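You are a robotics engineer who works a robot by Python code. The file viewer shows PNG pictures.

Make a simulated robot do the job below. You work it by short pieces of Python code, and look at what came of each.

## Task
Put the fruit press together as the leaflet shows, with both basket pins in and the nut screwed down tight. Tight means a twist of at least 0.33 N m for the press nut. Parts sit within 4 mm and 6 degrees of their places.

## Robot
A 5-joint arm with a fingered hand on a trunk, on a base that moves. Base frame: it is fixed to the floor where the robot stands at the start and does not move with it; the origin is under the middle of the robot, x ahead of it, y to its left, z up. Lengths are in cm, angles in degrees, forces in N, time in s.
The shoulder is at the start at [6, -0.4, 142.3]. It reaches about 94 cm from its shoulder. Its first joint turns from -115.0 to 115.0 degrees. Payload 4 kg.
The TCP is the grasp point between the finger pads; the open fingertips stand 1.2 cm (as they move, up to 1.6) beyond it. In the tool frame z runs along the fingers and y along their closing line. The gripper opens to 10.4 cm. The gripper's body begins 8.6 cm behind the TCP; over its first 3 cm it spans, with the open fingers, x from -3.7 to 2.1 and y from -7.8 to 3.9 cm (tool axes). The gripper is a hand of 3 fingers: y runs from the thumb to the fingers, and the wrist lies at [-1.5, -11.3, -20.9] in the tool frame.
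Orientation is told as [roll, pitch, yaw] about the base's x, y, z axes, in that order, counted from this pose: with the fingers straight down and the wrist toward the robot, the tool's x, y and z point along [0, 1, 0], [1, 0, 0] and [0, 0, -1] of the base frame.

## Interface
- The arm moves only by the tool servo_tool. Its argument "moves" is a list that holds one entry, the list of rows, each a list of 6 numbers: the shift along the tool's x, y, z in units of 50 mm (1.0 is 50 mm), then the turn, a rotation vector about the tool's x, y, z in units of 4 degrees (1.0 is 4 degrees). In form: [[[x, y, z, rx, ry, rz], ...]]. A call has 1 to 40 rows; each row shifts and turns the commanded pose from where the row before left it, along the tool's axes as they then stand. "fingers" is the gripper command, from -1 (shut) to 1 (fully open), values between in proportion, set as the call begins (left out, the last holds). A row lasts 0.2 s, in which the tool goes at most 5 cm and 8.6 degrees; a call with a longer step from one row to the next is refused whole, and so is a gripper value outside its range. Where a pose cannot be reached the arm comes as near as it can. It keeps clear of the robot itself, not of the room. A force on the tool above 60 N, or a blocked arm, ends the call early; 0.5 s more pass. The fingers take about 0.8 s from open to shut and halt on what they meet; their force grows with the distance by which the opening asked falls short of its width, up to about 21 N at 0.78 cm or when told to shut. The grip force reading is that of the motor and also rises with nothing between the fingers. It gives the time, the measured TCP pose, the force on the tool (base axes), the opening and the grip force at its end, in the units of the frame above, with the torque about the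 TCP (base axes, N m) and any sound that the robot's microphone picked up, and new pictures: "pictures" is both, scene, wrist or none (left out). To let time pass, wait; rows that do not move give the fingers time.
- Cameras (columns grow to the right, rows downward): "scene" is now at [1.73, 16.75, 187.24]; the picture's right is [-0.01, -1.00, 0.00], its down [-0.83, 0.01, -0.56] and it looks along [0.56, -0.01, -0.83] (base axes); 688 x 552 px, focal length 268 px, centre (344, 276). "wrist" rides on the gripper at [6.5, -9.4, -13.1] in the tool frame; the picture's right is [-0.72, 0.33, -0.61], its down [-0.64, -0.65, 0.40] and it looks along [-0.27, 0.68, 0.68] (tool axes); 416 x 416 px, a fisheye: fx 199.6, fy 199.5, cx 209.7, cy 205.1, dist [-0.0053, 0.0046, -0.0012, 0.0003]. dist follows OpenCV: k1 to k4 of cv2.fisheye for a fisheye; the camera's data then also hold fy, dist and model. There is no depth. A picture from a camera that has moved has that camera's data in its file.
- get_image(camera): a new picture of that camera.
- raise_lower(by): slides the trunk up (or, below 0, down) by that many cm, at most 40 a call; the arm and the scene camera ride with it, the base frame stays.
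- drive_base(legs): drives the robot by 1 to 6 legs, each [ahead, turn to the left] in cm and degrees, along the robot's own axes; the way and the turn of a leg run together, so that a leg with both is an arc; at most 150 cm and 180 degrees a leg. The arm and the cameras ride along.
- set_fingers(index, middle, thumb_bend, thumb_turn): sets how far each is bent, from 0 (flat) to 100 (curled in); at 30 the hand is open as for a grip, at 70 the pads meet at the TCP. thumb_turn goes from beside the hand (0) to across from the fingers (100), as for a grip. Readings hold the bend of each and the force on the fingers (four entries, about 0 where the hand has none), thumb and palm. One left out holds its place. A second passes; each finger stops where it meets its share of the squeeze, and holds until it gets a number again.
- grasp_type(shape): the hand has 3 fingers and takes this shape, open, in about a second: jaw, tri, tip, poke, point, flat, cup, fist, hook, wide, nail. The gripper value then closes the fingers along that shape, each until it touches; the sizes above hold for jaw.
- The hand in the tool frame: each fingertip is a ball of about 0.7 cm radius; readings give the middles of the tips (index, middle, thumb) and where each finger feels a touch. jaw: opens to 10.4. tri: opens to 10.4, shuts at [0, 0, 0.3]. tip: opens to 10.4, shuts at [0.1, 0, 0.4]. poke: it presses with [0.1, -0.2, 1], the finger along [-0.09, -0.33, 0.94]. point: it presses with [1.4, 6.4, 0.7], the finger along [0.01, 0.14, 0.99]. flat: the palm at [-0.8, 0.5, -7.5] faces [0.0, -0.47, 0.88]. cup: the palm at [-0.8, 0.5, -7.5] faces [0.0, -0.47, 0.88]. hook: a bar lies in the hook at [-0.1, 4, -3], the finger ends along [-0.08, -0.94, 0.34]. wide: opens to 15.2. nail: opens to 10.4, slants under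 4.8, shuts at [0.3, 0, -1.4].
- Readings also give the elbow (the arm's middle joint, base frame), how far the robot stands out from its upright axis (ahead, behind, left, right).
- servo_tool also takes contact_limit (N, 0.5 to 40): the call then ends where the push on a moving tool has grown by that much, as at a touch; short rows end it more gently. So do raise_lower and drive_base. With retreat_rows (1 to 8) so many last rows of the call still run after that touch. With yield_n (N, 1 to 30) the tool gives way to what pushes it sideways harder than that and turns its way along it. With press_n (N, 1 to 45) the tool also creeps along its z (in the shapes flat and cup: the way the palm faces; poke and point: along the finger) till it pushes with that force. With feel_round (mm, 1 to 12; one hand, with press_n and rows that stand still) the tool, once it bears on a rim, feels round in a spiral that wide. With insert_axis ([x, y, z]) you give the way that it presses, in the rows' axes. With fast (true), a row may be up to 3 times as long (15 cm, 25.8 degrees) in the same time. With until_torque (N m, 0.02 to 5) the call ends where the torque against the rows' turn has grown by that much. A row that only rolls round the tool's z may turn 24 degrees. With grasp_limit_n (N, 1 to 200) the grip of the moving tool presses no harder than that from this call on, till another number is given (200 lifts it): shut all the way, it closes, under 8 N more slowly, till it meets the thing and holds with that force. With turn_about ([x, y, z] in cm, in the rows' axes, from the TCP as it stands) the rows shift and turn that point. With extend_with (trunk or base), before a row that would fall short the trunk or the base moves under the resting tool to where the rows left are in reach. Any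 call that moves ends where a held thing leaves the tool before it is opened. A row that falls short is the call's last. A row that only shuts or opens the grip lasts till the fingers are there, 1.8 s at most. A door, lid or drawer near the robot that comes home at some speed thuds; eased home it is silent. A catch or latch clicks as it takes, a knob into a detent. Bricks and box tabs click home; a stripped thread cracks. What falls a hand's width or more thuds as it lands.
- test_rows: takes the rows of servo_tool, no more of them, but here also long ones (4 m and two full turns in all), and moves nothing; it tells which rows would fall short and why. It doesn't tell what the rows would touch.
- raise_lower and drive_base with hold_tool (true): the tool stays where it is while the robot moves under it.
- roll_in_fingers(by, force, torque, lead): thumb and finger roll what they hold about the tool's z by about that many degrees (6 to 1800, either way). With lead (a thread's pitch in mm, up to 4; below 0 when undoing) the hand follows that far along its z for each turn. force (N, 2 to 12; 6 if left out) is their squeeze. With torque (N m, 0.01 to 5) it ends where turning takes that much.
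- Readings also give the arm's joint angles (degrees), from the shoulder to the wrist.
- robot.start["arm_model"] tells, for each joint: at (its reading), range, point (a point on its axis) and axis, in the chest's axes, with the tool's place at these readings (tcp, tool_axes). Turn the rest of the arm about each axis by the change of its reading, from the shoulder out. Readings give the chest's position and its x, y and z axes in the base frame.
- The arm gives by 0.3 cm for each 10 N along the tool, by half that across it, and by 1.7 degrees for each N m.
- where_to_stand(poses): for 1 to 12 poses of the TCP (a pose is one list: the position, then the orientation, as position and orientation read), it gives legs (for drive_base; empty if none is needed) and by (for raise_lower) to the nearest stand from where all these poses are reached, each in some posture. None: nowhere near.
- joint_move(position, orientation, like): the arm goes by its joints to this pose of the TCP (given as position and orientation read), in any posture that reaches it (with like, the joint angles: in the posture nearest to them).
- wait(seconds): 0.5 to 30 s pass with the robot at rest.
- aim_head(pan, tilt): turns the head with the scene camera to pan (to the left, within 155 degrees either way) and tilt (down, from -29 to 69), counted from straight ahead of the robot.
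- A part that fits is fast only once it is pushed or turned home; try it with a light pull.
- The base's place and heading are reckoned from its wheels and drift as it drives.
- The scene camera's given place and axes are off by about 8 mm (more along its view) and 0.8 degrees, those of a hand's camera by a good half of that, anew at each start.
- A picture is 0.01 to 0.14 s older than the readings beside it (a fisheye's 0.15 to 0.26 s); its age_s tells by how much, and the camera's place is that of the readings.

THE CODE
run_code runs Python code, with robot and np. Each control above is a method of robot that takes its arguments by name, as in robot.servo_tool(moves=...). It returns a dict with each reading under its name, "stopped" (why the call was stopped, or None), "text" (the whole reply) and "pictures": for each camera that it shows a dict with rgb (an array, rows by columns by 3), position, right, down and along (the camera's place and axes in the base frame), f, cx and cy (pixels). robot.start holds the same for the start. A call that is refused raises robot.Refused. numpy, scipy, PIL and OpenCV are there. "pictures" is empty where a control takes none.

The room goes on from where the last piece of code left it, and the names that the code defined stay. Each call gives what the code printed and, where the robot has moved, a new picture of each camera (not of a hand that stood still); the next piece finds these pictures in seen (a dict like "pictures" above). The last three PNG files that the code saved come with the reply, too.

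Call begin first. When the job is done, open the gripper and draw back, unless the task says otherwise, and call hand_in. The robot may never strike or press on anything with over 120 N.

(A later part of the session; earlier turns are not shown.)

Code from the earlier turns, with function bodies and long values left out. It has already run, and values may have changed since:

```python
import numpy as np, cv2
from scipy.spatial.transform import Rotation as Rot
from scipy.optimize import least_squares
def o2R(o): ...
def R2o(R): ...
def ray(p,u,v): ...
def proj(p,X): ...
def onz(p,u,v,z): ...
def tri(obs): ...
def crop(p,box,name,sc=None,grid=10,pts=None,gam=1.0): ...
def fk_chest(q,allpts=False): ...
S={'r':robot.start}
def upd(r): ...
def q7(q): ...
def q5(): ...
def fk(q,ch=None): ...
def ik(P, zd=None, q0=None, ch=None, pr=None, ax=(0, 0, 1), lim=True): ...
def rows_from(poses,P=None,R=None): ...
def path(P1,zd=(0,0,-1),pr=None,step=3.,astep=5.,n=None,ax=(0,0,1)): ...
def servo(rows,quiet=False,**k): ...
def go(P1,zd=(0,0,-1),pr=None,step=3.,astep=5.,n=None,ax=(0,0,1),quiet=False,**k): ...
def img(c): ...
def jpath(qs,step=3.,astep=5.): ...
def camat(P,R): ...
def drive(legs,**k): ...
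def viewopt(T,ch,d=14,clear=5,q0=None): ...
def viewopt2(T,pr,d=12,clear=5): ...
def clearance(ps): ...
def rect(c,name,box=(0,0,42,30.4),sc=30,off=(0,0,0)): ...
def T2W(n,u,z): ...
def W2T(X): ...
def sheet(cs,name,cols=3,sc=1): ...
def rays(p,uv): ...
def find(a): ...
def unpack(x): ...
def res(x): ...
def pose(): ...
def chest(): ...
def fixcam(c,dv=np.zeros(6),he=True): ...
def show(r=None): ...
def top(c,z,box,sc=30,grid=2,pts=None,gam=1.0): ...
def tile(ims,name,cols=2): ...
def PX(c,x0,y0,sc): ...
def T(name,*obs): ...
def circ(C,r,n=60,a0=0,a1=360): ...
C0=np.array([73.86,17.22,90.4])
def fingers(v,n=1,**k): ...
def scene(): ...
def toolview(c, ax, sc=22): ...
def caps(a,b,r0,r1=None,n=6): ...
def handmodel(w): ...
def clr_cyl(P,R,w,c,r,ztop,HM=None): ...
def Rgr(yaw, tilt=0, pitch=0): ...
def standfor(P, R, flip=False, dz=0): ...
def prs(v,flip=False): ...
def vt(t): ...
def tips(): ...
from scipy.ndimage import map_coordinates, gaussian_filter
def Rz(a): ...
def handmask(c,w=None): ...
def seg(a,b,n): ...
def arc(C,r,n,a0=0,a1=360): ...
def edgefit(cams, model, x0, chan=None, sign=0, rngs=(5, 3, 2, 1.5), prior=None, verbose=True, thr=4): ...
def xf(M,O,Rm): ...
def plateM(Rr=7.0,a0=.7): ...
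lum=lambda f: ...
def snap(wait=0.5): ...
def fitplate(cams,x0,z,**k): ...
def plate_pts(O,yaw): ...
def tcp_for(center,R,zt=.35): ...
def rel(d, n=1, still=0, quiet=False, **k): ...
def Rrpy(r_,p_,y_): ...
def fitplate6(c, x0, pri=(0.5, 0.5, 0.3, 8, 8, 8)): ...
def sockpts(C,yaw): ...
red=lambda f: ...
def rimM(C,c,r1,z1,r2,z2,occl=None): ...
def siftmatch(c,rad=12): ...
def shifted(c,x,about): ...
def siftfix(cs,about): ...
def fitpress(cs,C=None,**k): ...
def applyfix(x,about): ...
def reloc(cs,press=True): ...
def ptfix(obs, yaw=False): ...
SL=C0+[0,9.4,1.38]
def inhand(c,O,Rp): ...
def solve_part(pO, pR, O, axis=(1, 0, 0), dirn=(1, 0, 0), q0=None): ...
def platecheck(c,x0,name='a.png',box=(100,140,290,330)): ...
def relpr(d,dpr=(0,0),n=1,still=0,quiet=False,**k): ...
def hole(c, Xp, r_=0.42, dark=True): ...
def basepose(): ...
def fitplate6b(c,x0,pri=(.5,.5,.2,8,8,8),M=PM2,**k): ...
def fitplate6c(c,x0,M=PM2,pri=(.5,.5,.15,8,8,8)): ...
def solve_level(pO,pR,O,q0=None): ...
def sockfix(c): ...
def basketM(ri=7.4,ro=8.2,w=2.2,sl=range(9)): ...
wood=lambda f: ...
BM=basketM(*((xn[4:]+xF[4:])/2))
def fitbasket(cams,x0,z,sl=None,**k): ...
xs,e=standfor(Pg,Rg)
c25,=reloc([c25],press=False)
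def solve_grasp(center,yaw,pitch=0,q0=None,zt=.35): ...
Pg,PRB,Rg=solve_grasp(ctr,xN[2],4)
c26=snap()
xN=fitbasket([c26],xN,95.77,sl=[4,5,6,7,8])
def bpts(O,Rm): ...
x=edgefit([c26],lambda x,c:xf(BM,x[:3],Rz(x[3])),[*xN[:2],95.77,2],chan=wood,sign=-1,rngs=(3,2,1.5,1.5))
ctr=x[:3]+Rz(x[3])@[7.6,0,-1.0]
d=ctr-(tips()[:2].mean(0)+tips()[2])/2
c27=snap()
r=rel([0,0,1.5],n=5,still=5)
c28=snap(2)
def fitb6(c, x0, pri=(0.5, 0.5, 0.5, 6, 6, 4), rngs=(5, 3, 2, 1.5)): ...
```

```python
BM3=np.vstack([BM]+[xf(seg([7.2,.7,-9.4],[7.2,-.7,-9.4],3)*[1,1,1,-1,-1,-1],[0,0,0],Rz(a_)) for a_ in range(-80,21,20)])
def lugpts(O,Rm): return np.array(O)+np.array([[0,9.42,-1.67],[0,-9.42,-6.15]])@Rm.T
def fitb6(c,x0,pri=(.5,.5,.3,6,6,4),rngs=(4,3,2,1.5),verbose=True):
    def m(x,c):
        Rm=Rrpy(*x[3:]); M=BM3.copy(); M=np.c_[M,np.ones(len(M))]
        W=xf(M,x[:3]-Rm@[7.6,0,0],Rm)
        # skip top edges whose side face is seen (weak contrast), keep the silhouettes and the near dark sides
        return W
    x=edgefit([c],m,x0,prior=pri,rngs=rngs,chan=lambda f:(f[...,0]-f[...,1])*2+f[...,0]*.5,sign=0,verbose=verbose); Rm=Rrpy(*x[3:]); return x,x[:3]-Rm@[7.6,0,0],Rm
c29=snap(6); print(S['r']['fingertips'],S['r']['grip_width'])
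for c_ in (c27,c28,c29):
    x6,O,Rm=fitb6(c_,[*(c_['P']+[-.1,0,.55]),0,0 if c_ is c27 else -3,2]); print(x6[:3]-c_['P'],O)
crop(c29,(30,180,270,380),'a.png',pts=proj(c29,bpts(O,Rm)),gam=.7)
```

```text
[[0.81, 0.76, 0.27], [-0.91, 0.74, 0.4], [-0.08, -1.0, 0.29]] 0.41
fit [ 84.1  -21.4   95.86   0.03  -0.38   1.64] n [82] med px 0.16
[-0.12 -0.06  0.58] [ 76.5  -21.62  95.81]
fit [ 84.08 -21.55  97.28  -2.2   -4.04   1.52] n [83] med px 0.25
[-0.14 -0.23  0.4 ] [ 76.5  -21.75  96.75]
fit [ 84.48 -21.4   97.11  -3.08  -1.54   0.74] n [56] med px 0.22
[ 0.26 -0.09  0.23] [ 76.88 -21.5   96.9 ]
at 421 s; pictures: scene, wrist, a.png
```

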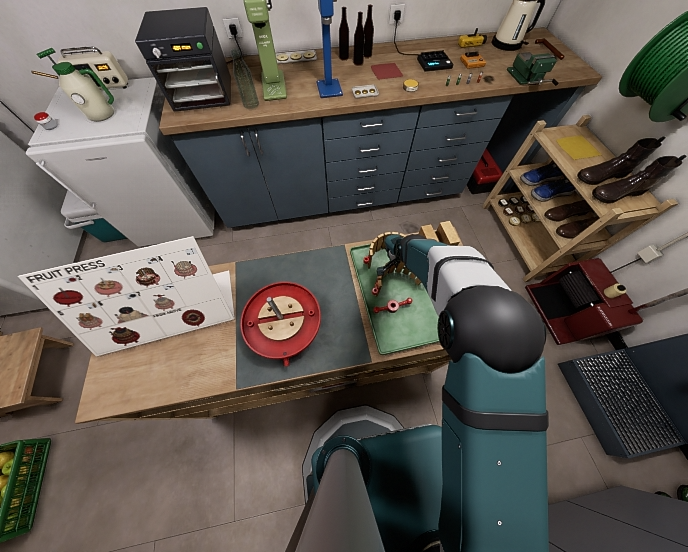

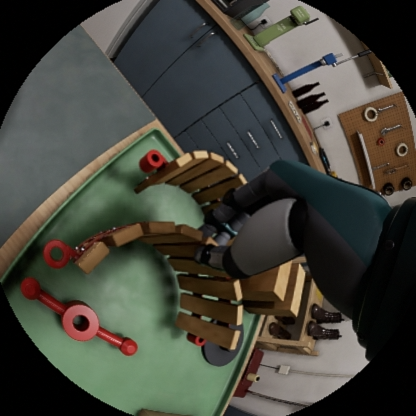

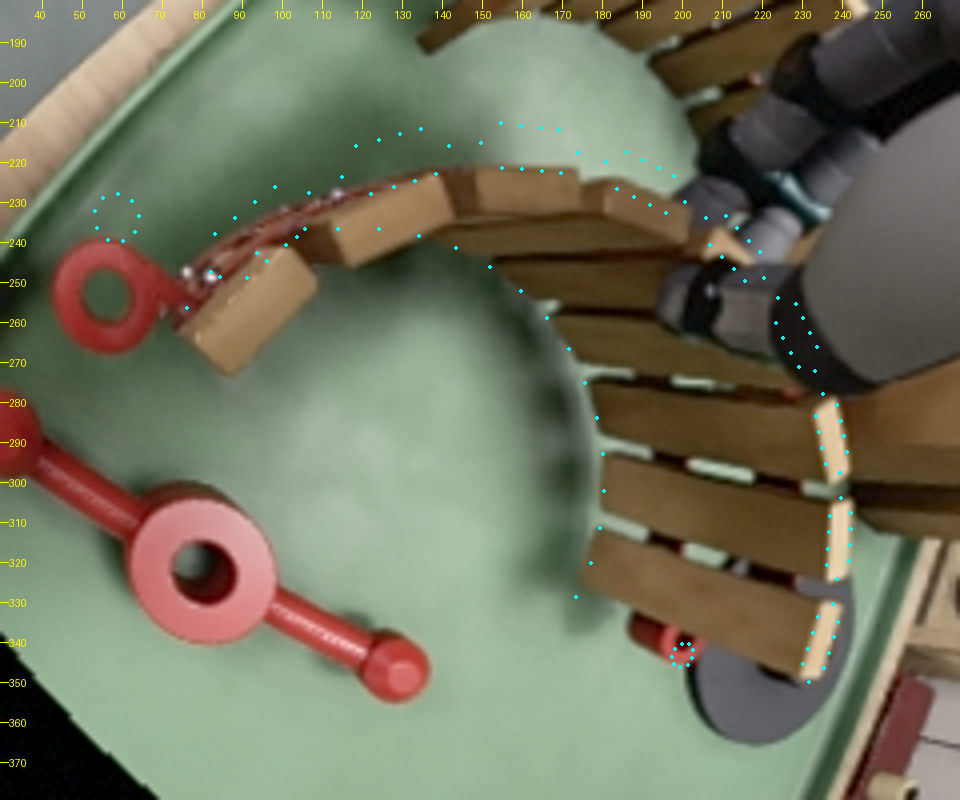

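```python
def pnp(obs,x0,pri=(.5,.5,.5,15,15,15)):
    def f(x):
        Rm=Rrpy(*x[3:]); O=x[:3]-Rm@[7.6,0,0]
        return np.r_[np.concatenate([proj(c,O+Rm@np.array(X_,float))-[u_,v_] for (c,u_,v_),X_ in obs]),(x-x0)/pri*.4]
    o=least_squares(f,x0); print('pnp',o.x,np.abs(o.fun).max().round(1)); return o.x
a=PX(c29,30,180,4)
x6=pnp([(a(105,296),[0,9.42,-1.67]),(a(679,651),[0,-9.42,-6.15]),(a(230,376),Rz(80)@[7.2,1.02,0]),(a(318,287),Rz(80)@[7.2,-1.02,0]),(a(580,576),Rz(-80)@[7.2,-1.02,-9.4]),(a(798,677),Rz(-80)@[7.2,-1.02,0]),(a(527,191),Rz(40)@[7.6,0,0])],np.array([*(c29['P']+[-.1,-.2,.5]),-2,-4,5]))
x6,O,Rm=fitb6(c29,x6,rngs=(2,1.5))
c30=snap(6); print(S['r']['fingertips'],S['r']['text'].split('touch')[-1][:70])
x7,O,Rm=fitb6(c30,x6)
crop(c30,(30,180,270,380),'a.png',pts=proj(c30,bpts(O,Rm)),gam=.7)
```

```text
pnp [ 84.01 -21.62  97.19  -0.23  -3.79   4.91] 2.6
fit [ 84.06 -21.62  97.29  -0.11  -4.15   5.13] n [82] med px 0.22
[[0.89, 0.72, 0.33], [-0.91, 0.74, 0.4], [0.06, -0.96, 0.26]] : [[0.91, 0.32, 0.41], [-0.91, 0.34, 0.43], [0.02, -0.6, 0.18]]
joint 
fit [ 84.01 -21.54  97.33  -0.03  -4.41   4.24] n [83] med px 0.18
at 427 s; pictures: scene, wrist, a.png
```

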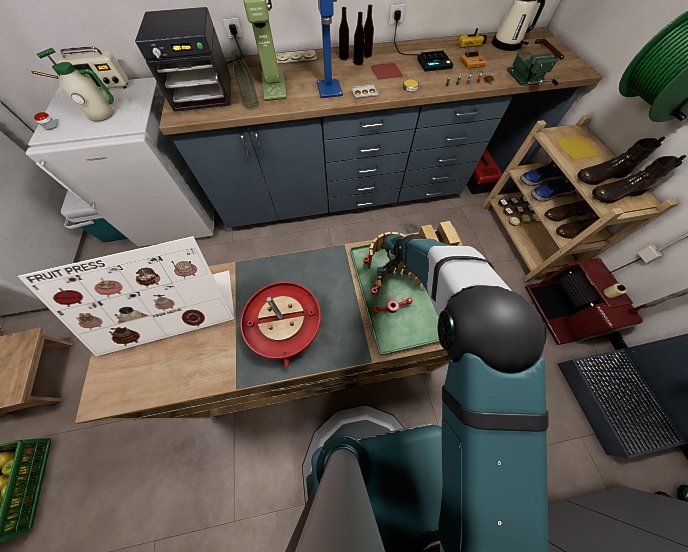

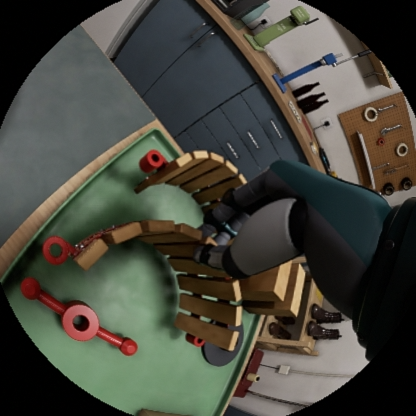

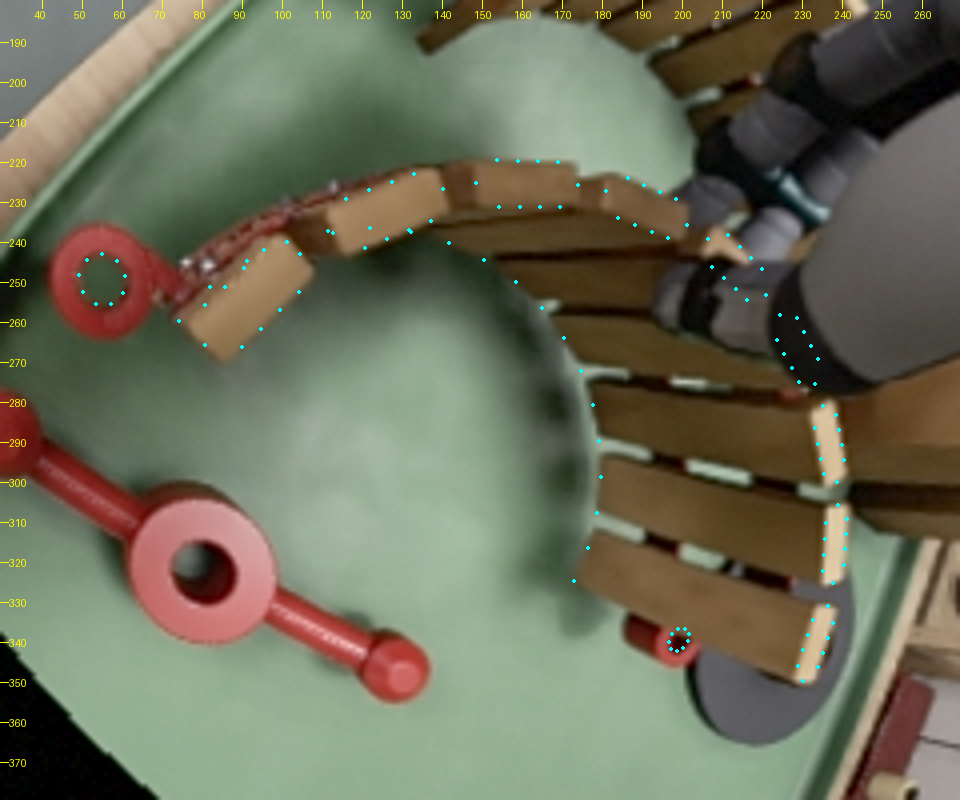

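```python
pO,pR=inhand(c30,O,Rm)
Rt=pR.T; Pt=C0+[0,0,9.5]-Rt@pO
xs,e=standfor(Pt,Rt); print(xs,e,Pt); prl=(xs[1]+xs[2]+xs[3],xs[4])
r=rel([0,0,9],n=8,quiet=True)
r=go([86.5,-21.3,107],pr=prl,step=1,astep=1.5,quiet=True)
r=drive([[float(xs[5]),0]]); print(basepose())
c31=snap(); print(S['r']['fingertips'])
x6,O,Rm=fitb6(c31,[*(c31['P']+c31['R']@(pO+pR@[7.6,0,0])),*Rot.from_matrix(c31['R']@pR).as_euler('xyz',degrees=True)])
siftfix([c31],C0)
crop(c31,(30,130,270,380),'a.png',pts=proj(c31,np.vstack([bpts(O,Rm),sockpts(C0,0)])),gam=.7)
```

```text
[-71.53  53.76  81.7   14.29 -21.66 -45.82] 0.0 [81.65 17.42 99.44]
t 433.5 P [ 87.1   24.95 106.89] o [-10.9   8.5   5.7] F [ 0.2  0.3 -2.4] M [ 0.01 -0.08 -0.01] w 0.33 gf 20.6 ff [10.6, 7.3, 0.0, 0.1, 18.1, 0.0] q [-78.5  51.1  72.6  26.1 -21.8] stop None
   | touch: [[0.9, 0.22, 0.37], [-0.84, 0.12, 0.39], [0.09, -0.53, 0.23]]
base [5.79, 48.76, -72.3] out [28.6, 28.6, 73.1, 32.6]
[ 19.98  45.32 -90.45]
[[0.78, 0.64, 0.27], [-0.88, 0.67, 0.34], [0.1, -1.14, 0.33]]
fit [ 86.89  24.74 107.44  -0.81  -2.96   5.52] n [84] med px 0.17
sift [-0.31  0.12 -0.14] n [69] near 5 med 0.53
at 434 s; pictures: scene, wrist, a.png
```

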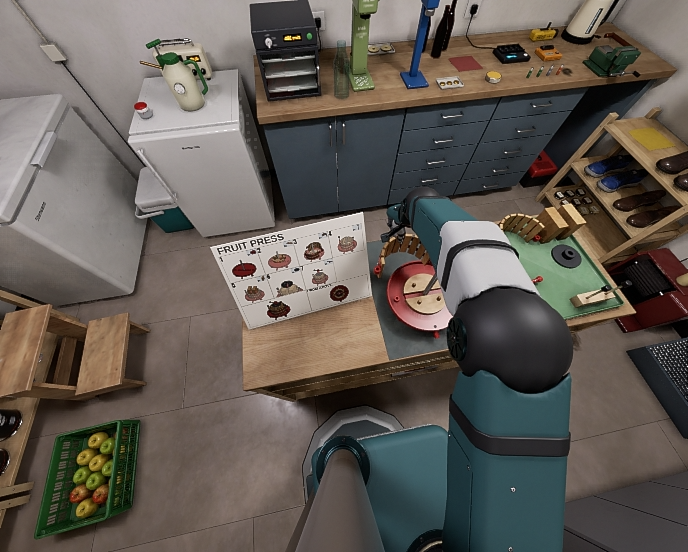

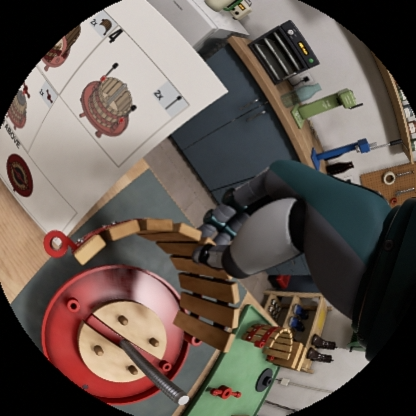

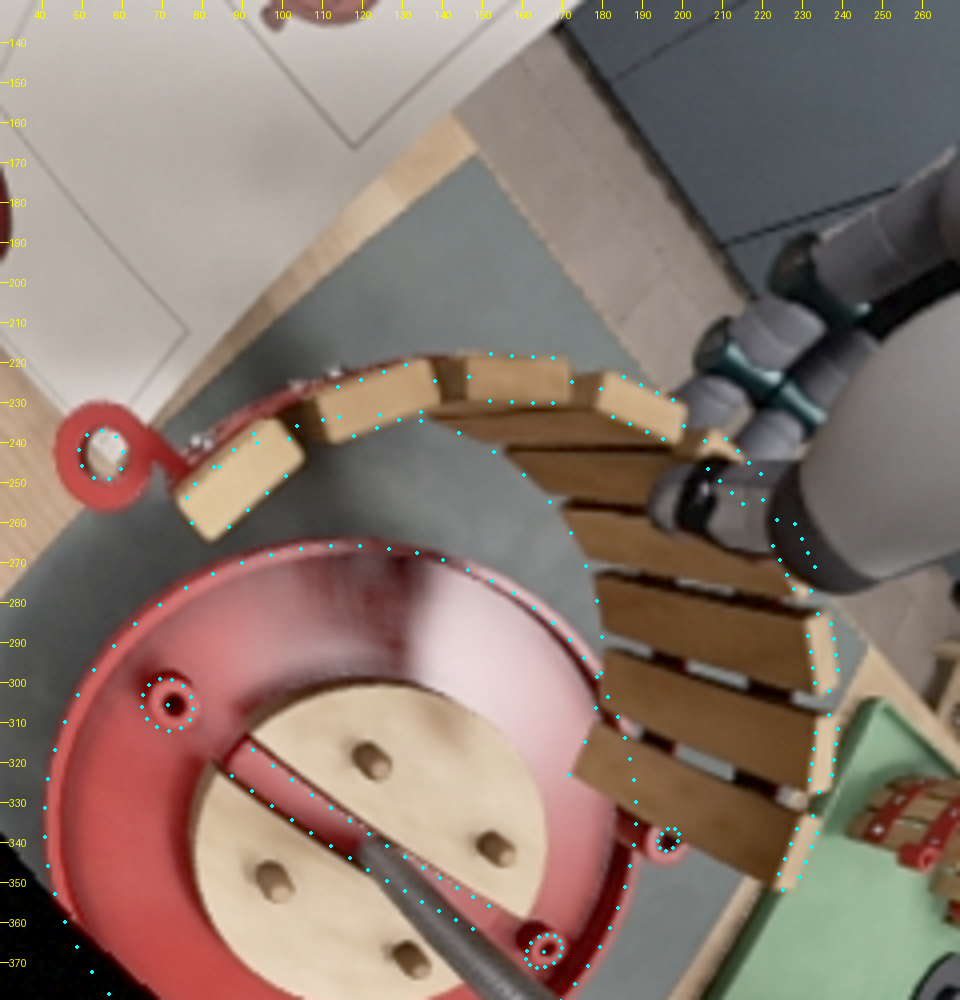

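```python
def rpy(R): return Rot.from_matrix(R).as_euler('xyz',degrees=True)
def refit(c,name='a.png',box=(30,130,270,380),**k):
    global pO,pR
    x6,O,Rm=fitb6(c,[*(c['P']+c['R']@(pO+pR@[7.6,0,0])),*rpy(c['R']@pR)],**k)
    pO,pR=inhand(c,O,Rm); L=lugpts(O,Rm); print('centre',O-C0,'rpy',rpy(Rm),'lugs',(L-C0).round(2).tolist())
    if name: crop(c,box,name,pts=proj(c,np.vstack([bpts(O,Rm),sockpts(C0,0)])),gam=.7)
    return O,Rm
m,yw=sockfix(c31); applyfix([-m[0],-m[1],-.15],C0)
pO,pR=inhand(c31,O,Rm)
Pt,pr,Rt=solve_level(pO,pR,C0+[1.3,0,9.5+3])
r=go(Pt+[1,0,4.5],pr=pr,step=1,astep=1.5,quiet=True)
r=go(Pt,pr=pr,step=.8,contact_limit=3,quiet=True)
c32=snap(); O,Rm=refit(c32); print(hole(c32,SL)[:2]-SL[:2])
```

```text
sockets [ 0.18 -0.16] yaw 0.05 dist 18.74
q [-71.14  54.2   74.07  24.51 -22.  ] P [ 83.11  17.11 102.35] part rpy [-0.    0.   -2.01] res 0.0
fit [ 82.7   17.04 102.81  -0.09  -0.14  -2.54] n [85] med px 0.13
centre [ 1.24  0.16 12.39] rpy [-0.09 -0.14 -2.54] lugs [[1.66, 9.57, 10.71], [0.84, -9.26, 6.26]]
[0.07 0.11]
at 439 s; pictures: scene, wrist, a.png
```

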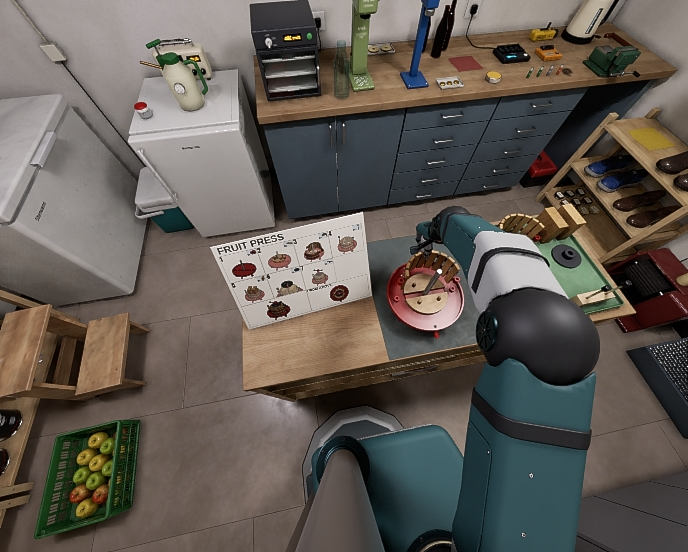

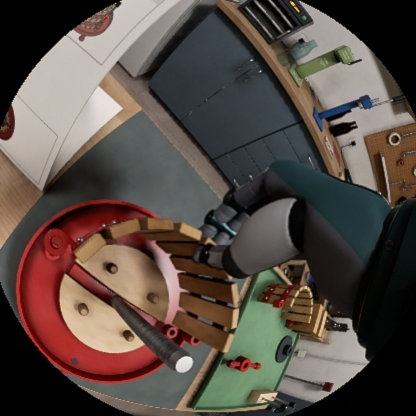

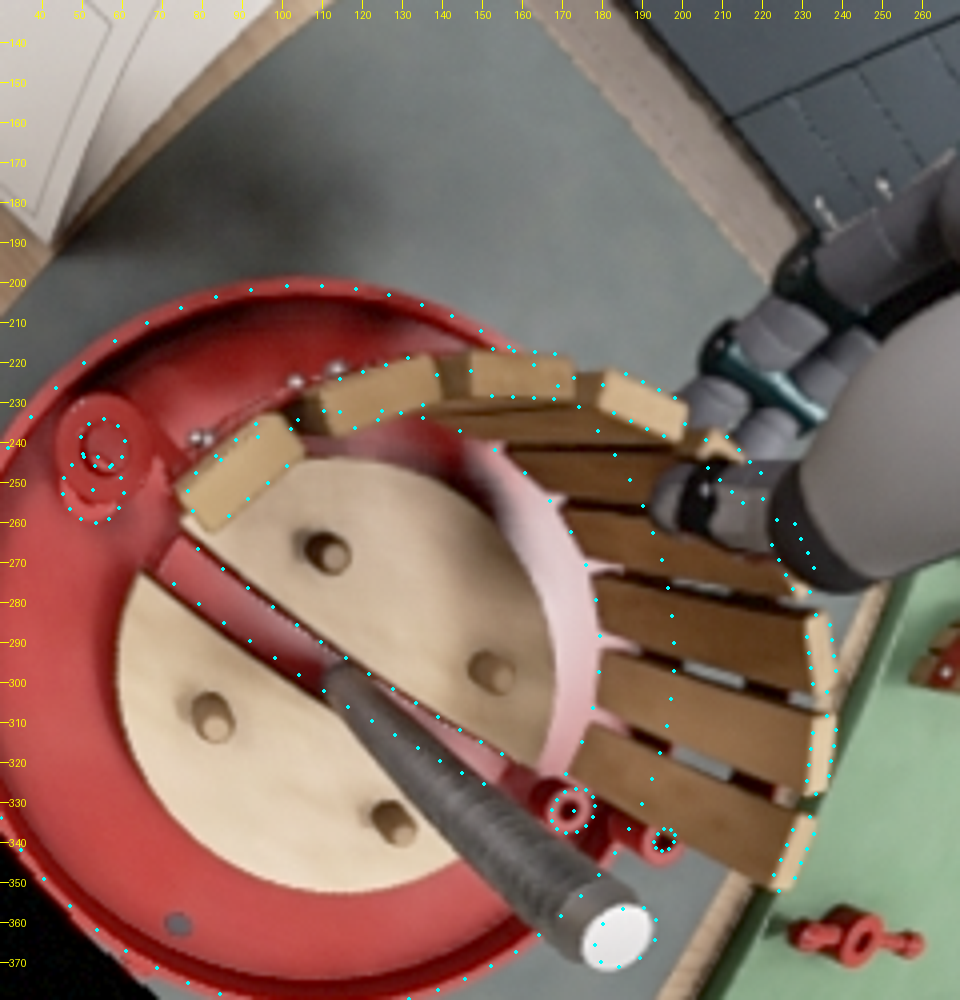

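```python
Rt=pR.T; Pt=C0+[0,0,9.5]-Rt@pO
xs,e=standfor(Pt,Rt); print(xs,e,Pt)
r=rel([1,1.5,2.5],n=4,quiet=True)
r=drive([[float(xs[5]),0]]); print(basepose())
Pt,pr,Rt=solve_level(pO,pR,C0+[1.8,0,9.5+3])
r=go(Pt+[0,0,2],pr=pr,step=.8,quiet=True)
r=go(Pt+[0,0,-.5],pr=pr,step=.8,contact_limit=3,quiet=True)
c33=snap(); O,Rm=refit(c33); m,yw=sockfix(c33); print(fitplate([c33],[73.86,17.2,180],92.2)[:2]-C0[:2])
```

```text
[-73.78  53.96  80.32  18.69 -22.03   3.34] 0.0 [81.82 17.38 99.41]
t 441.6 P [ 83.92  15.22 104.91] o [-10.1  11.4  -0.2] F [ 0.6 -0.4 -2.1] M [ 0.   -0.05 -0.03] w 0.31 gf 21.2 ff [9.3, 9.0, 0.0, 0.0, 18.4, 0.1] q [-72.6  52.4  72.9  27.4 -21.9] stop None
   | touch: [[0.76, 0.3, 0.39], [-0.74, 0.41, 0.37], [0.06, -0.59, 0.16]]
base [6.67, 45.05, -72.3] out [29.8, 28.6, 70.5, 32.6]
[ 19.54  41.83 -90.6 ]
q [-74.28  53.36  75.66  23.95 -22.07] P [ 83.62  17.46 102.41] part rpy [-0.    0.    0.58] res 0.0
fit [ 83.47  17.22 102.73   0.34   1.42   0.5 ] n [81] med px 0.16
centre [ 2.02 -0.06 12.52] rpy [0.34 1.42 0.5 ] lugs [[1.89, 9.37, 10.91], [1.94, -9.45, 6.31]]
sockets [ 0.02 -0.01] yaw -0.17 dist 18.96
fit [ 73.87  17.18 179.12] n [69] med px 0.14
[ 0.01 -0.04]
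at 445 s; pictures: scene, wrist, a.png
```

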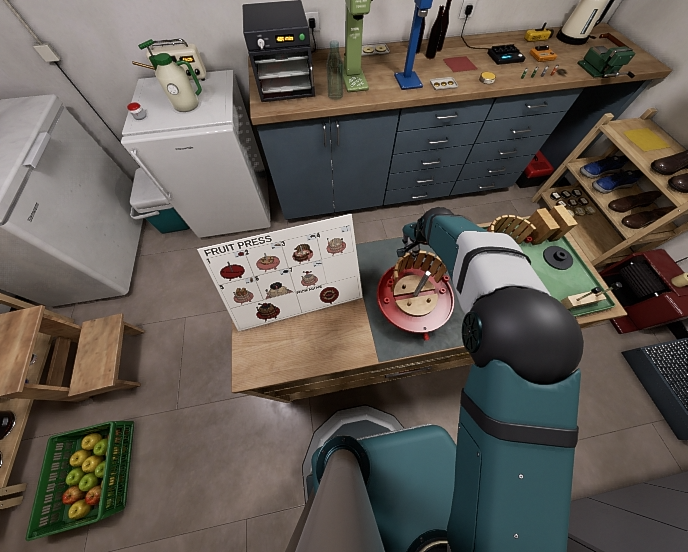

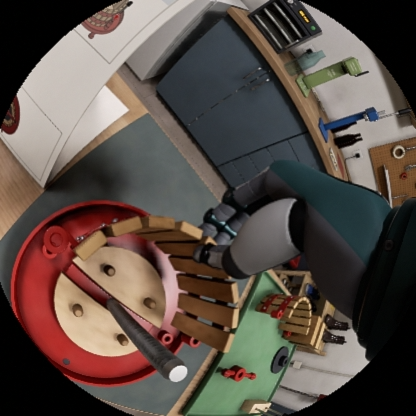

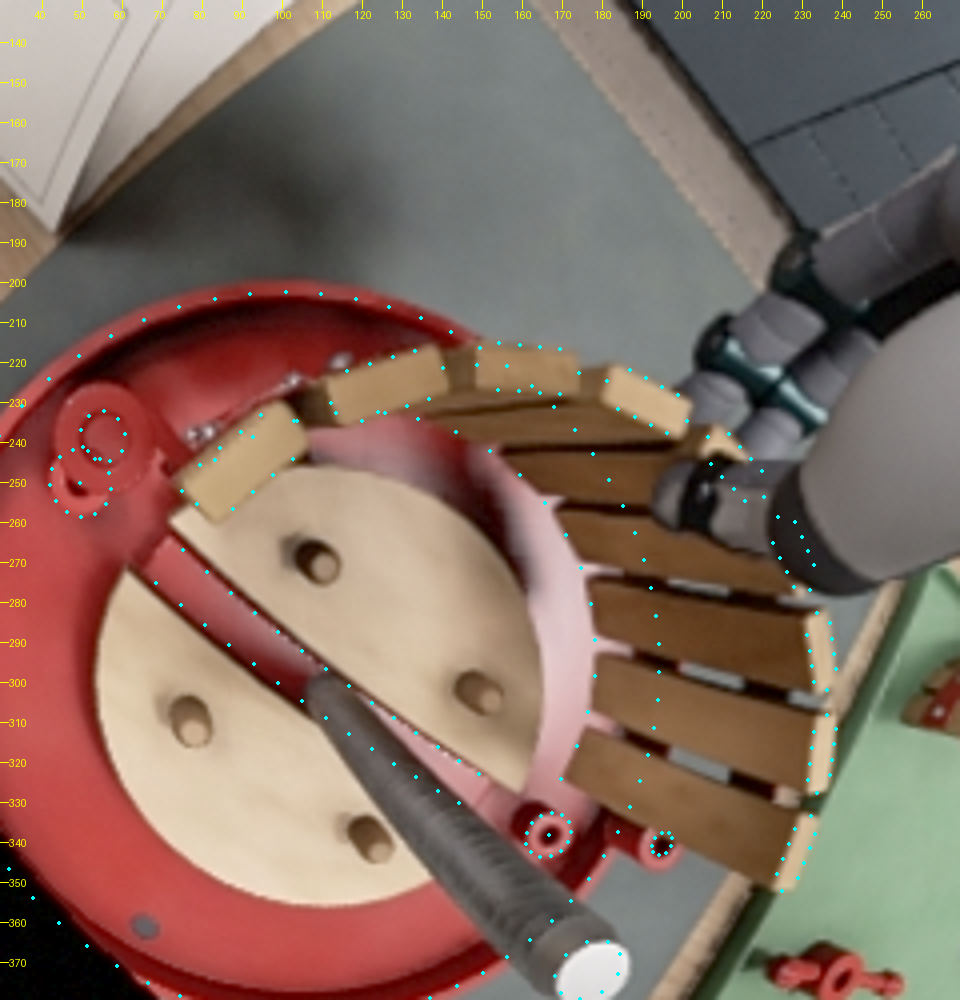

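```python
show()
r=rel([-.1,.05,-3.6],n=20,contact_limit=4); 
c34=snap(); show(); O,Rm=refit(c34); m,yw=sockfix(c34); print(fitplate([c34],[73.86,17.2,180],92.2)[:2]-C0[:2])
```

```text
t 444.6 P [ 83.7   17.31 102.07] o [-10.2  11.5   1.9] F [-0.1 -0.8 -2.3] M [-0.01 -0.09  0.01] w 0.36 gf 21.2 ff [10.1, 8.7, 0.0, 0.0, 18.8, 0.0] q [-74.3  53.8  75.6  23.5 -22.4] stop None
   | mean force: [-0.33, -0.11, -1.76]
   | touch: [[0.83, 0.33, 0.42], [-0.9, 0.35, 0.44], [0.0, -0.43, 0.22]]
t 448.7 P [83.59 17.4  99.31] o [-10.2  11.5   1.9] F [ 0.4  0.2 -2.2] M [-0.03 -0.08  0.  ] w 0.37 gf 21.0 ff [10.7, 8.8, 0.0, 0.0, 19.5, 0.0] q [-74.3  56.5  75.3  21.1 -22.4] stop stopped in row 18: the force on the tool changed by as much as was asked; the commanded pose now lies on the row's line, as far along as the tool got
   | touch: [[0.9, 0.36, 0.36], [-0.84, 0.25, 0.32], [0.01, -0.6, 0.2]]
   | stopped in row 18: the force on the tool changed by as much as was asked; the commanded pose now lies on the row's line, as far along as the tool got
t 449.2 P [83.61 17.4  99.31] o [-10.2  11.5   1.9] F [ 0.3  0.2 -2.2] M [ 0.02 -0.09 -0.03] w 0.37 gf 21.1 ff [10.7, 8.7, 0.1, 0.0, 19.4, 0.0] q [-74.3  56.5  75.3  21.1 -22.4] stop None
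   | mean force: [-0.11, 0.27, -1.52]
   | touch: [[0.92, 0.37, 0.44], [-0.87, 0.31, 0.37], [0.01, -0.61, 0.21]]
fit [83.4  17.33 99.9  -0.3   1.98  1.11] n [72] med px 0.17
centre [ 1.94 -0.03  9.76] rpy [-0.3   1.98  1.11] lugs [[1.7, 9.37, 8.04], [1.91, -9.49, 3.66]]
sockets [0.05 0.1 ] yaw -0.01 dist 18.8
fit [ 74.    17.29 179.86] n [67] med px 0.08
[0.14 0.07]
at 449 s; pictures: scene, wrist, a.png
```

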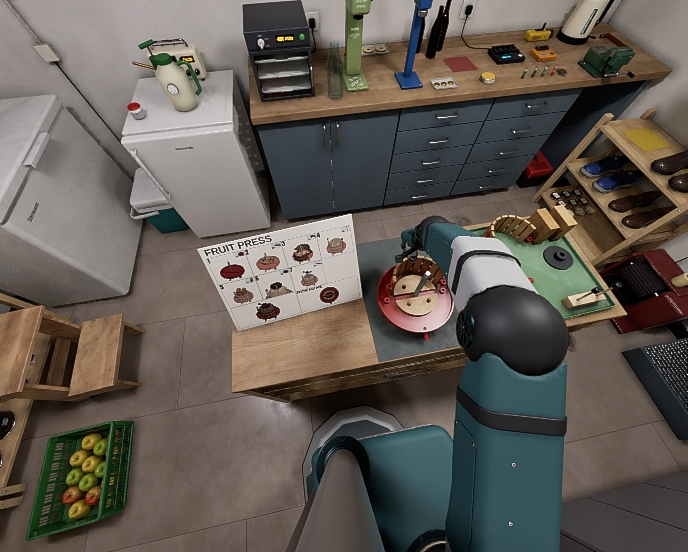

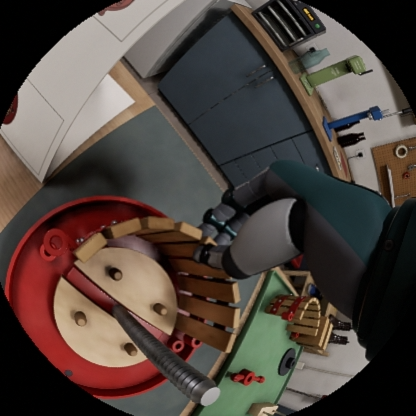

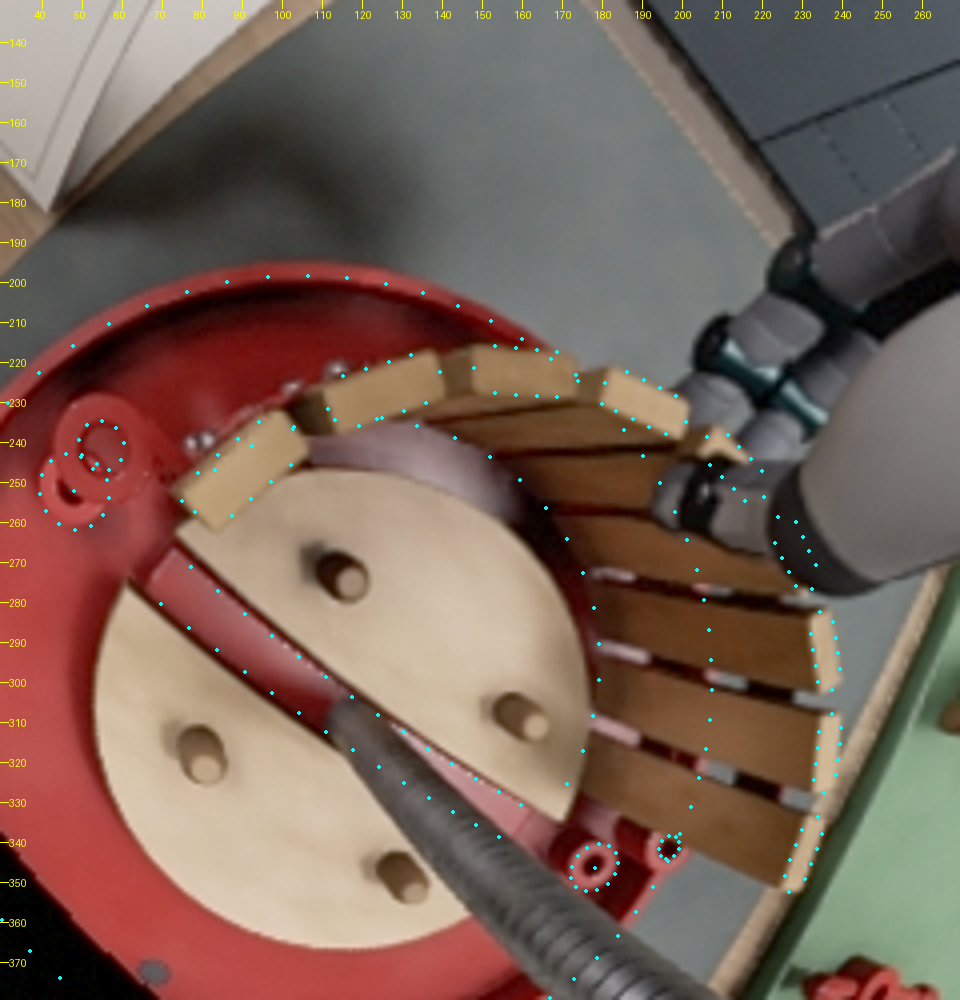

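```python
def moveto(Pt,pr,n=None,step=.3,**k):
    q=q5(); pr0=np.array((q[1]+q[2]+q[3],q[4])); d=Pt-pose()[0]
    # take pitch and roll from the measured orientation rather than the noisier joint readings
    qq,e=ik(pose()[0],pose()[1][:,2]); pr0=np.array((qq[1]+qq[2]+qq[3],qq[4]))
    n=n or int(max(1,np.ceil(np.linalg.norm(d)/step),np.ceil(np.abs(np.array(pr)-pr0).max()/1.)))
    return relpr(d,np.array(pr)-pr0,n=n,**k)
Pt,pr,Rt=solve_level(pO,pR,C0+[.1+.35,.08,9.68])
r=moveto(Pt,pr,still=2,contact_limit=3)
c35=snap(); show(); O,Rm=refit(c35); print(fitplate([c35],[73.86,17.2,180],92.2)[:2]-C0[:2], 'bottom',O+Rm@[0,0,-9.4]-C0)
```

```text
q [-73.59  53.7   81.28  16.09 -20.59] P [82.15 17.2  99.5 ] part rpy [ 0.    0.   -1.18] res 0.0
t 450.9 P [82.08 17.23 99.37] o [-9.8  9.6 -0.1] F [-0.6 -0.1 -2.4] M [-0.03 -0.06  0.03] w 0.2 gf 20.9 ff [10.0, 8.3, 0.0, 0.0, 18.2, 0.1] q [-73.7  53.6  81.7  15.7 -20.5] stop None
   | mean force: [-0.24, 0.22, -2.49]
   | touch: [[0.93, 0.17, 0.36], [-0.86, 0.3, 0.54], [-0.05, -0.65, 0.18]]
t 451.4 P [82.08 17.23 99.37] o [-9.8  9.6 -0.1] F [ 0.2  0.3 -1.4] M [-0.01 -0.05  0.01] w 0.2 gf 21.3 ff [10.1, 8.2, 0.0, 0.1, 18.3, 0.0] q [-73.7  53.6  81.7  15.8 -20.5] stop None
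   | mean force: [-0.19, 0.11, -2.38]
   | touch: [[0.86, 0.16, 0.33], [-0.95, 0.37, 0.49], [0.0, -0.56, 0.18]]
fit [ 81.77  17.65 100.5    2.55   3.03   0.82] n [59] med px 0.24
centre [ 0.32  0.33 10.5 ] rpy [2.55 3.03 0.82] lugs [[0.11, 9.81, 9.25], [0.1, -8.82, 3.94]]
fit [ 73.93  17.31 180.29] n [65] med px 0.07
[0.07 0.09] bottom [-0.19  0.74  1.12]
at 451 s; pictures: scene, wrist, a.png
```

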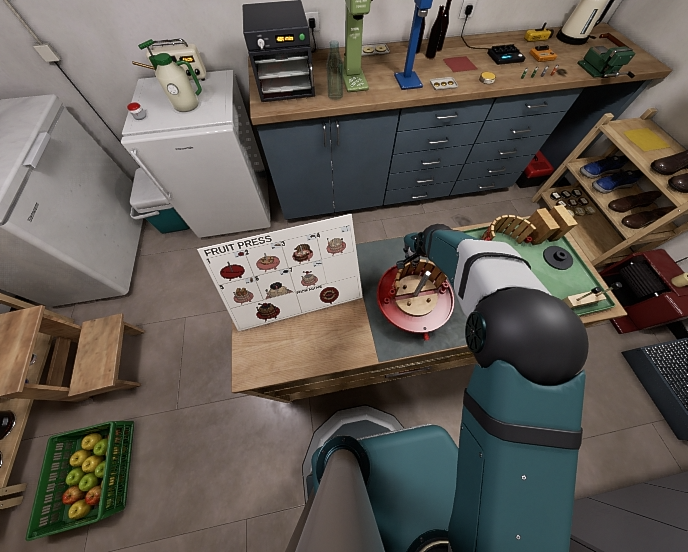

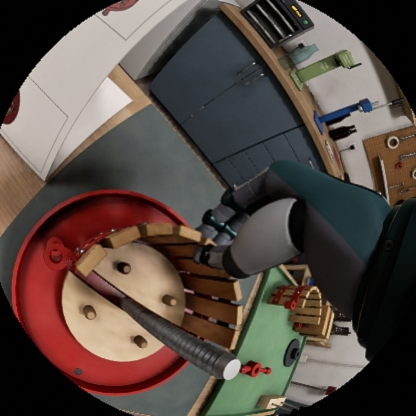

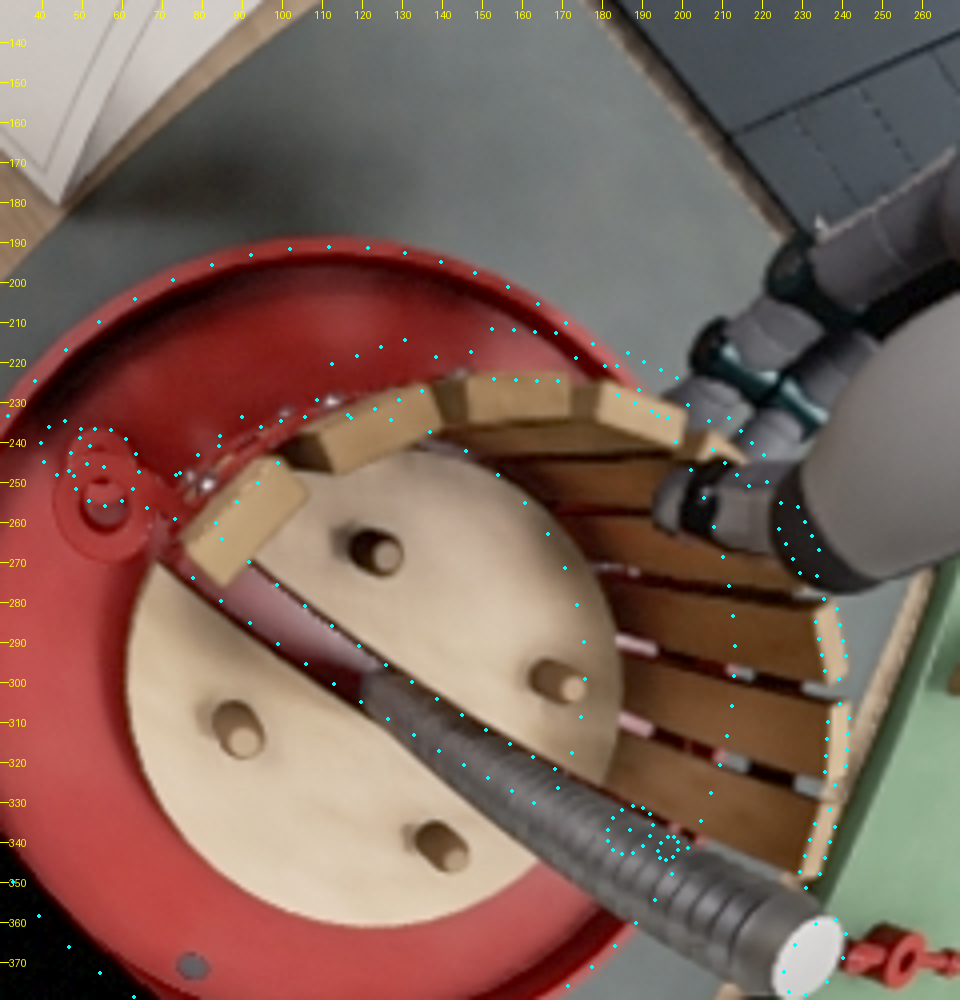

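```python
a=PX(c35,30,130,4)
x6=pnp([(a(103,502),[0,9.42,-1.67]),(a(228,588),Rz(80)@[7.2,1.02,0]),(a(310,492),Rz(80)@[7.2,-1.02,0]),(a(183,545),Rz(80)@[8.0,1.02,0]),(a(521,396),Rz(40)@[7.6,0,0]),(a(641,410),Rz(20)@[7.6,0,0]),(a(838,750),Rz(-60)@[7.6,0,0]),(a(831,642),Rz(-40)@[7.6,0,0]),(a(820,840),Rz(-80)@[7.6,0,0])],np.array([*(c35['P']+[-.2,-.1,.55]),0,0,3]),pri=(.4,.4,.2,6,6,10))
Rm=Rrpy(*x6[3:]); pO,pR=inhand(c35,x6[:3]-Rm@[7.6,0,0],Rm)
O,Rm=refit(c35,rngs=(2,1.5),pri=(.3,.3,.15,4,4,4)); print('bottom',O+Rm@[0,0,-9.4]-C0)
```

```text
pnp [81.75 17.07 99.84  0.38  0.83  2.76] 1.8
fit [81.75 17.07 99.81  0.33  1.08  2.79] n [68] med px 0.2
centre [ 0.3  -0.52  9.56] rpy [0.33 1.08 2.79] lugs [[-0.19, 8.9, 7.94], [0.64, -9.9, 3.35]]
bottom [ 0.12 -0.47  0.16]
at 451 s; pictures: a.png
```

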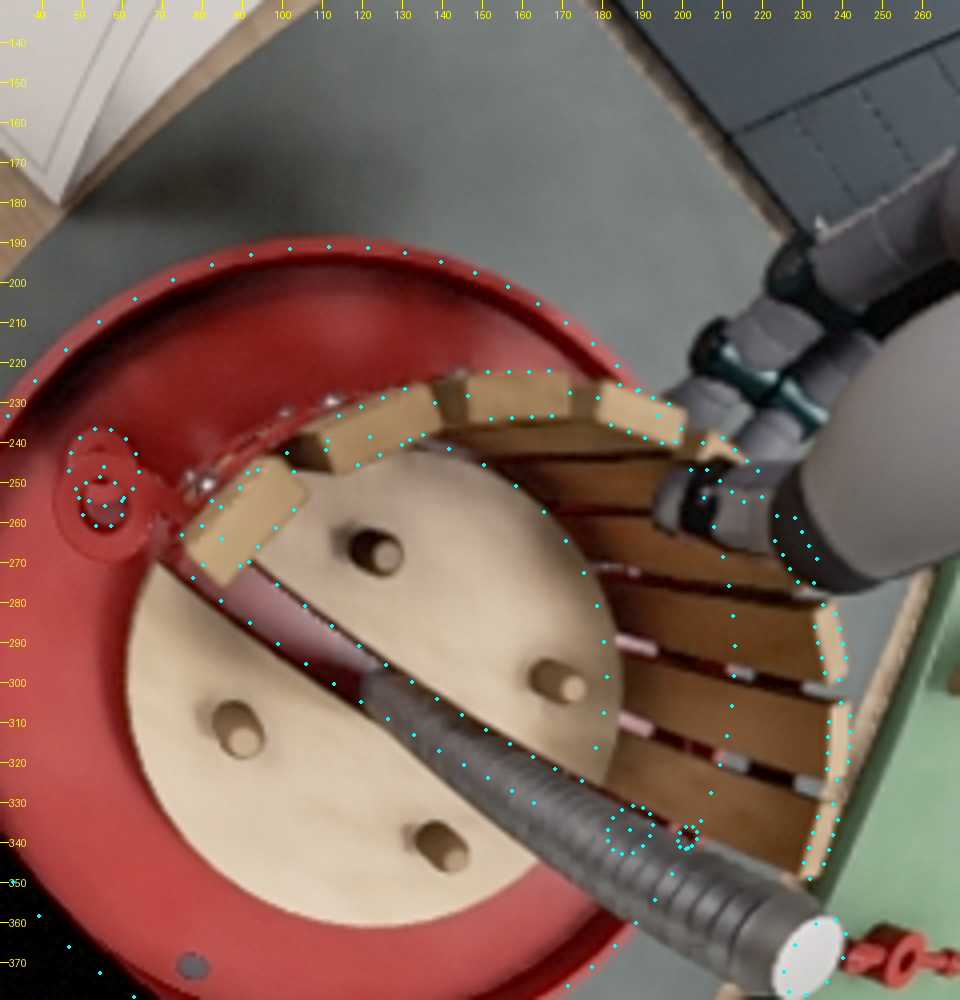

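```python
def refit2(c,name='a.png',box=(30,130,270,380),pri=(.3,.3,.15,3,3,4),dy=(-4,-2,0,2,4)):
    global pO,pR
    f=c['rgb'].astype(float); g=gaussian_filter(f[...,0],.6); m=handmask(c); best=None
    x0=np.array([*(c['P']+c['R']@(pO+pR@[7.6,0,0])),*rpy(c['R']@pR)])
    for d in dy:
        x6,O,Rm=fitb6(c,x0+[0,0,0,0,0,d],pri=pri,rngs=(3,2,1.5),verbose=False)
        # score: slat tops should be bright wood
        Q=np.vstack([O+(np.array([[rr,b_,0] for rr in (7.35,7.6,7.85) for b_ in (-.85,0,.85)])@Rz(a_).T)@Rm.T for a_ in range(-80,81,20)]); uv=proj(c,Q)
        ok=map_coordinates(m,[uv[:,1],uv[:,0]],order=0)>0; gg=gaussian_filter(f[...,1],.5)
        sc=np.sqrt(map_coordinates(gg,[uv[:,1],uv[:,0]],order=1)[ok]).mean()
        if best is None or sc>best[0]: best=(sc,x6,O,Rm)
    sc,x6,O,Rm=best
    pO,pR=inhand(c,O,Rm); L=lugpts(O,Rm); print('centre',O-C0,'rpy',rpy(Rm),'lugs',(L-C0).round(2).tolist(),'bottom',O+Rm@[0,0,-9.4]-C0,'apex',x6[:3]-C0)
    if name: crop(c,box,name,pts=proj(c,np.vstack([bpts(O,Rm),sockpts(C0,0)])),gam=.7)
    return O,Rm
Pt,pr,Rt=solve_part(pO,pR,C0+[.15,.09,9.58])
r=moveto(Pt,pr,still=2,contact_limit=3)
c36=snap(); show(); O,Rm=refit2(c36); print(fitplate([c36],[73.86,17.2,180],92.2)[:2]-C0[:2],fitplate([c36],[73.86,17.2,0],92.2)[:2]-C0[:2])
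```

```text
q [-73.58  53.04  82.73  14.71 -17.65] P [81.95 17.46 99.55] part rpy [ 1.38 -0.   -0.  ] res 0.001
t 452.5 P [81.88 17.42 99.63] o [-8.9  8.5 -2.6] F [-0.2 -0.7 -2.2] M [-0.05 -0.09 -0.01] w 0.22 gf 21.0 ff [9.8, 8.7, 0.0, 0.0, 18.4, 0.0] q [-73.6  52.8  82.9  14.7 -17.7] stop None
   | mean force: [0.2, -0.06, -1.58]
   | touch: [[0.88, 0.17, 0.48], [-0.99, 0.32, 0.4], [0.06, -0.57, 0.11]]
t 453.0 P [81.88 17.42 99.62] o [-8.9  8.5 -2.6] F [-0.  -0.1 -1.5] M [-0.02 -0.07 -0.01] w 0.32 gf 21.1 ff [9.5, 8.6, 0.0, 0.1, 18.1, 0.1] q [-73.6  52.9  82.9  14.7 -17.8] stop None
   | mean force: [0.1, -0.24, -2.16]
   | touch: [[0.87, 0.3, 0.48], [-0.97, 0.28, 0.37], [0.03, -0.62, 0.15]]
centre [ 0.04 -0.11  9.72] rpy [1.42 0.13 0.76] lugs [[-0.09, 9.35, 8.28], [0.15, -9.37, 3.33]] bottom [0.02 0.12 0.32] apex [ 7.64 -0.01  9.7 ]
fit [ 73.85  17.21 180.28] n [66] med px 0.06
fit [73.65 17.06 -0.49] n [68] med px 0.17
[-0.01 -0.01] [-0.21 -0.16]
at 453 s; pictures: scene, wrist, a.png
```

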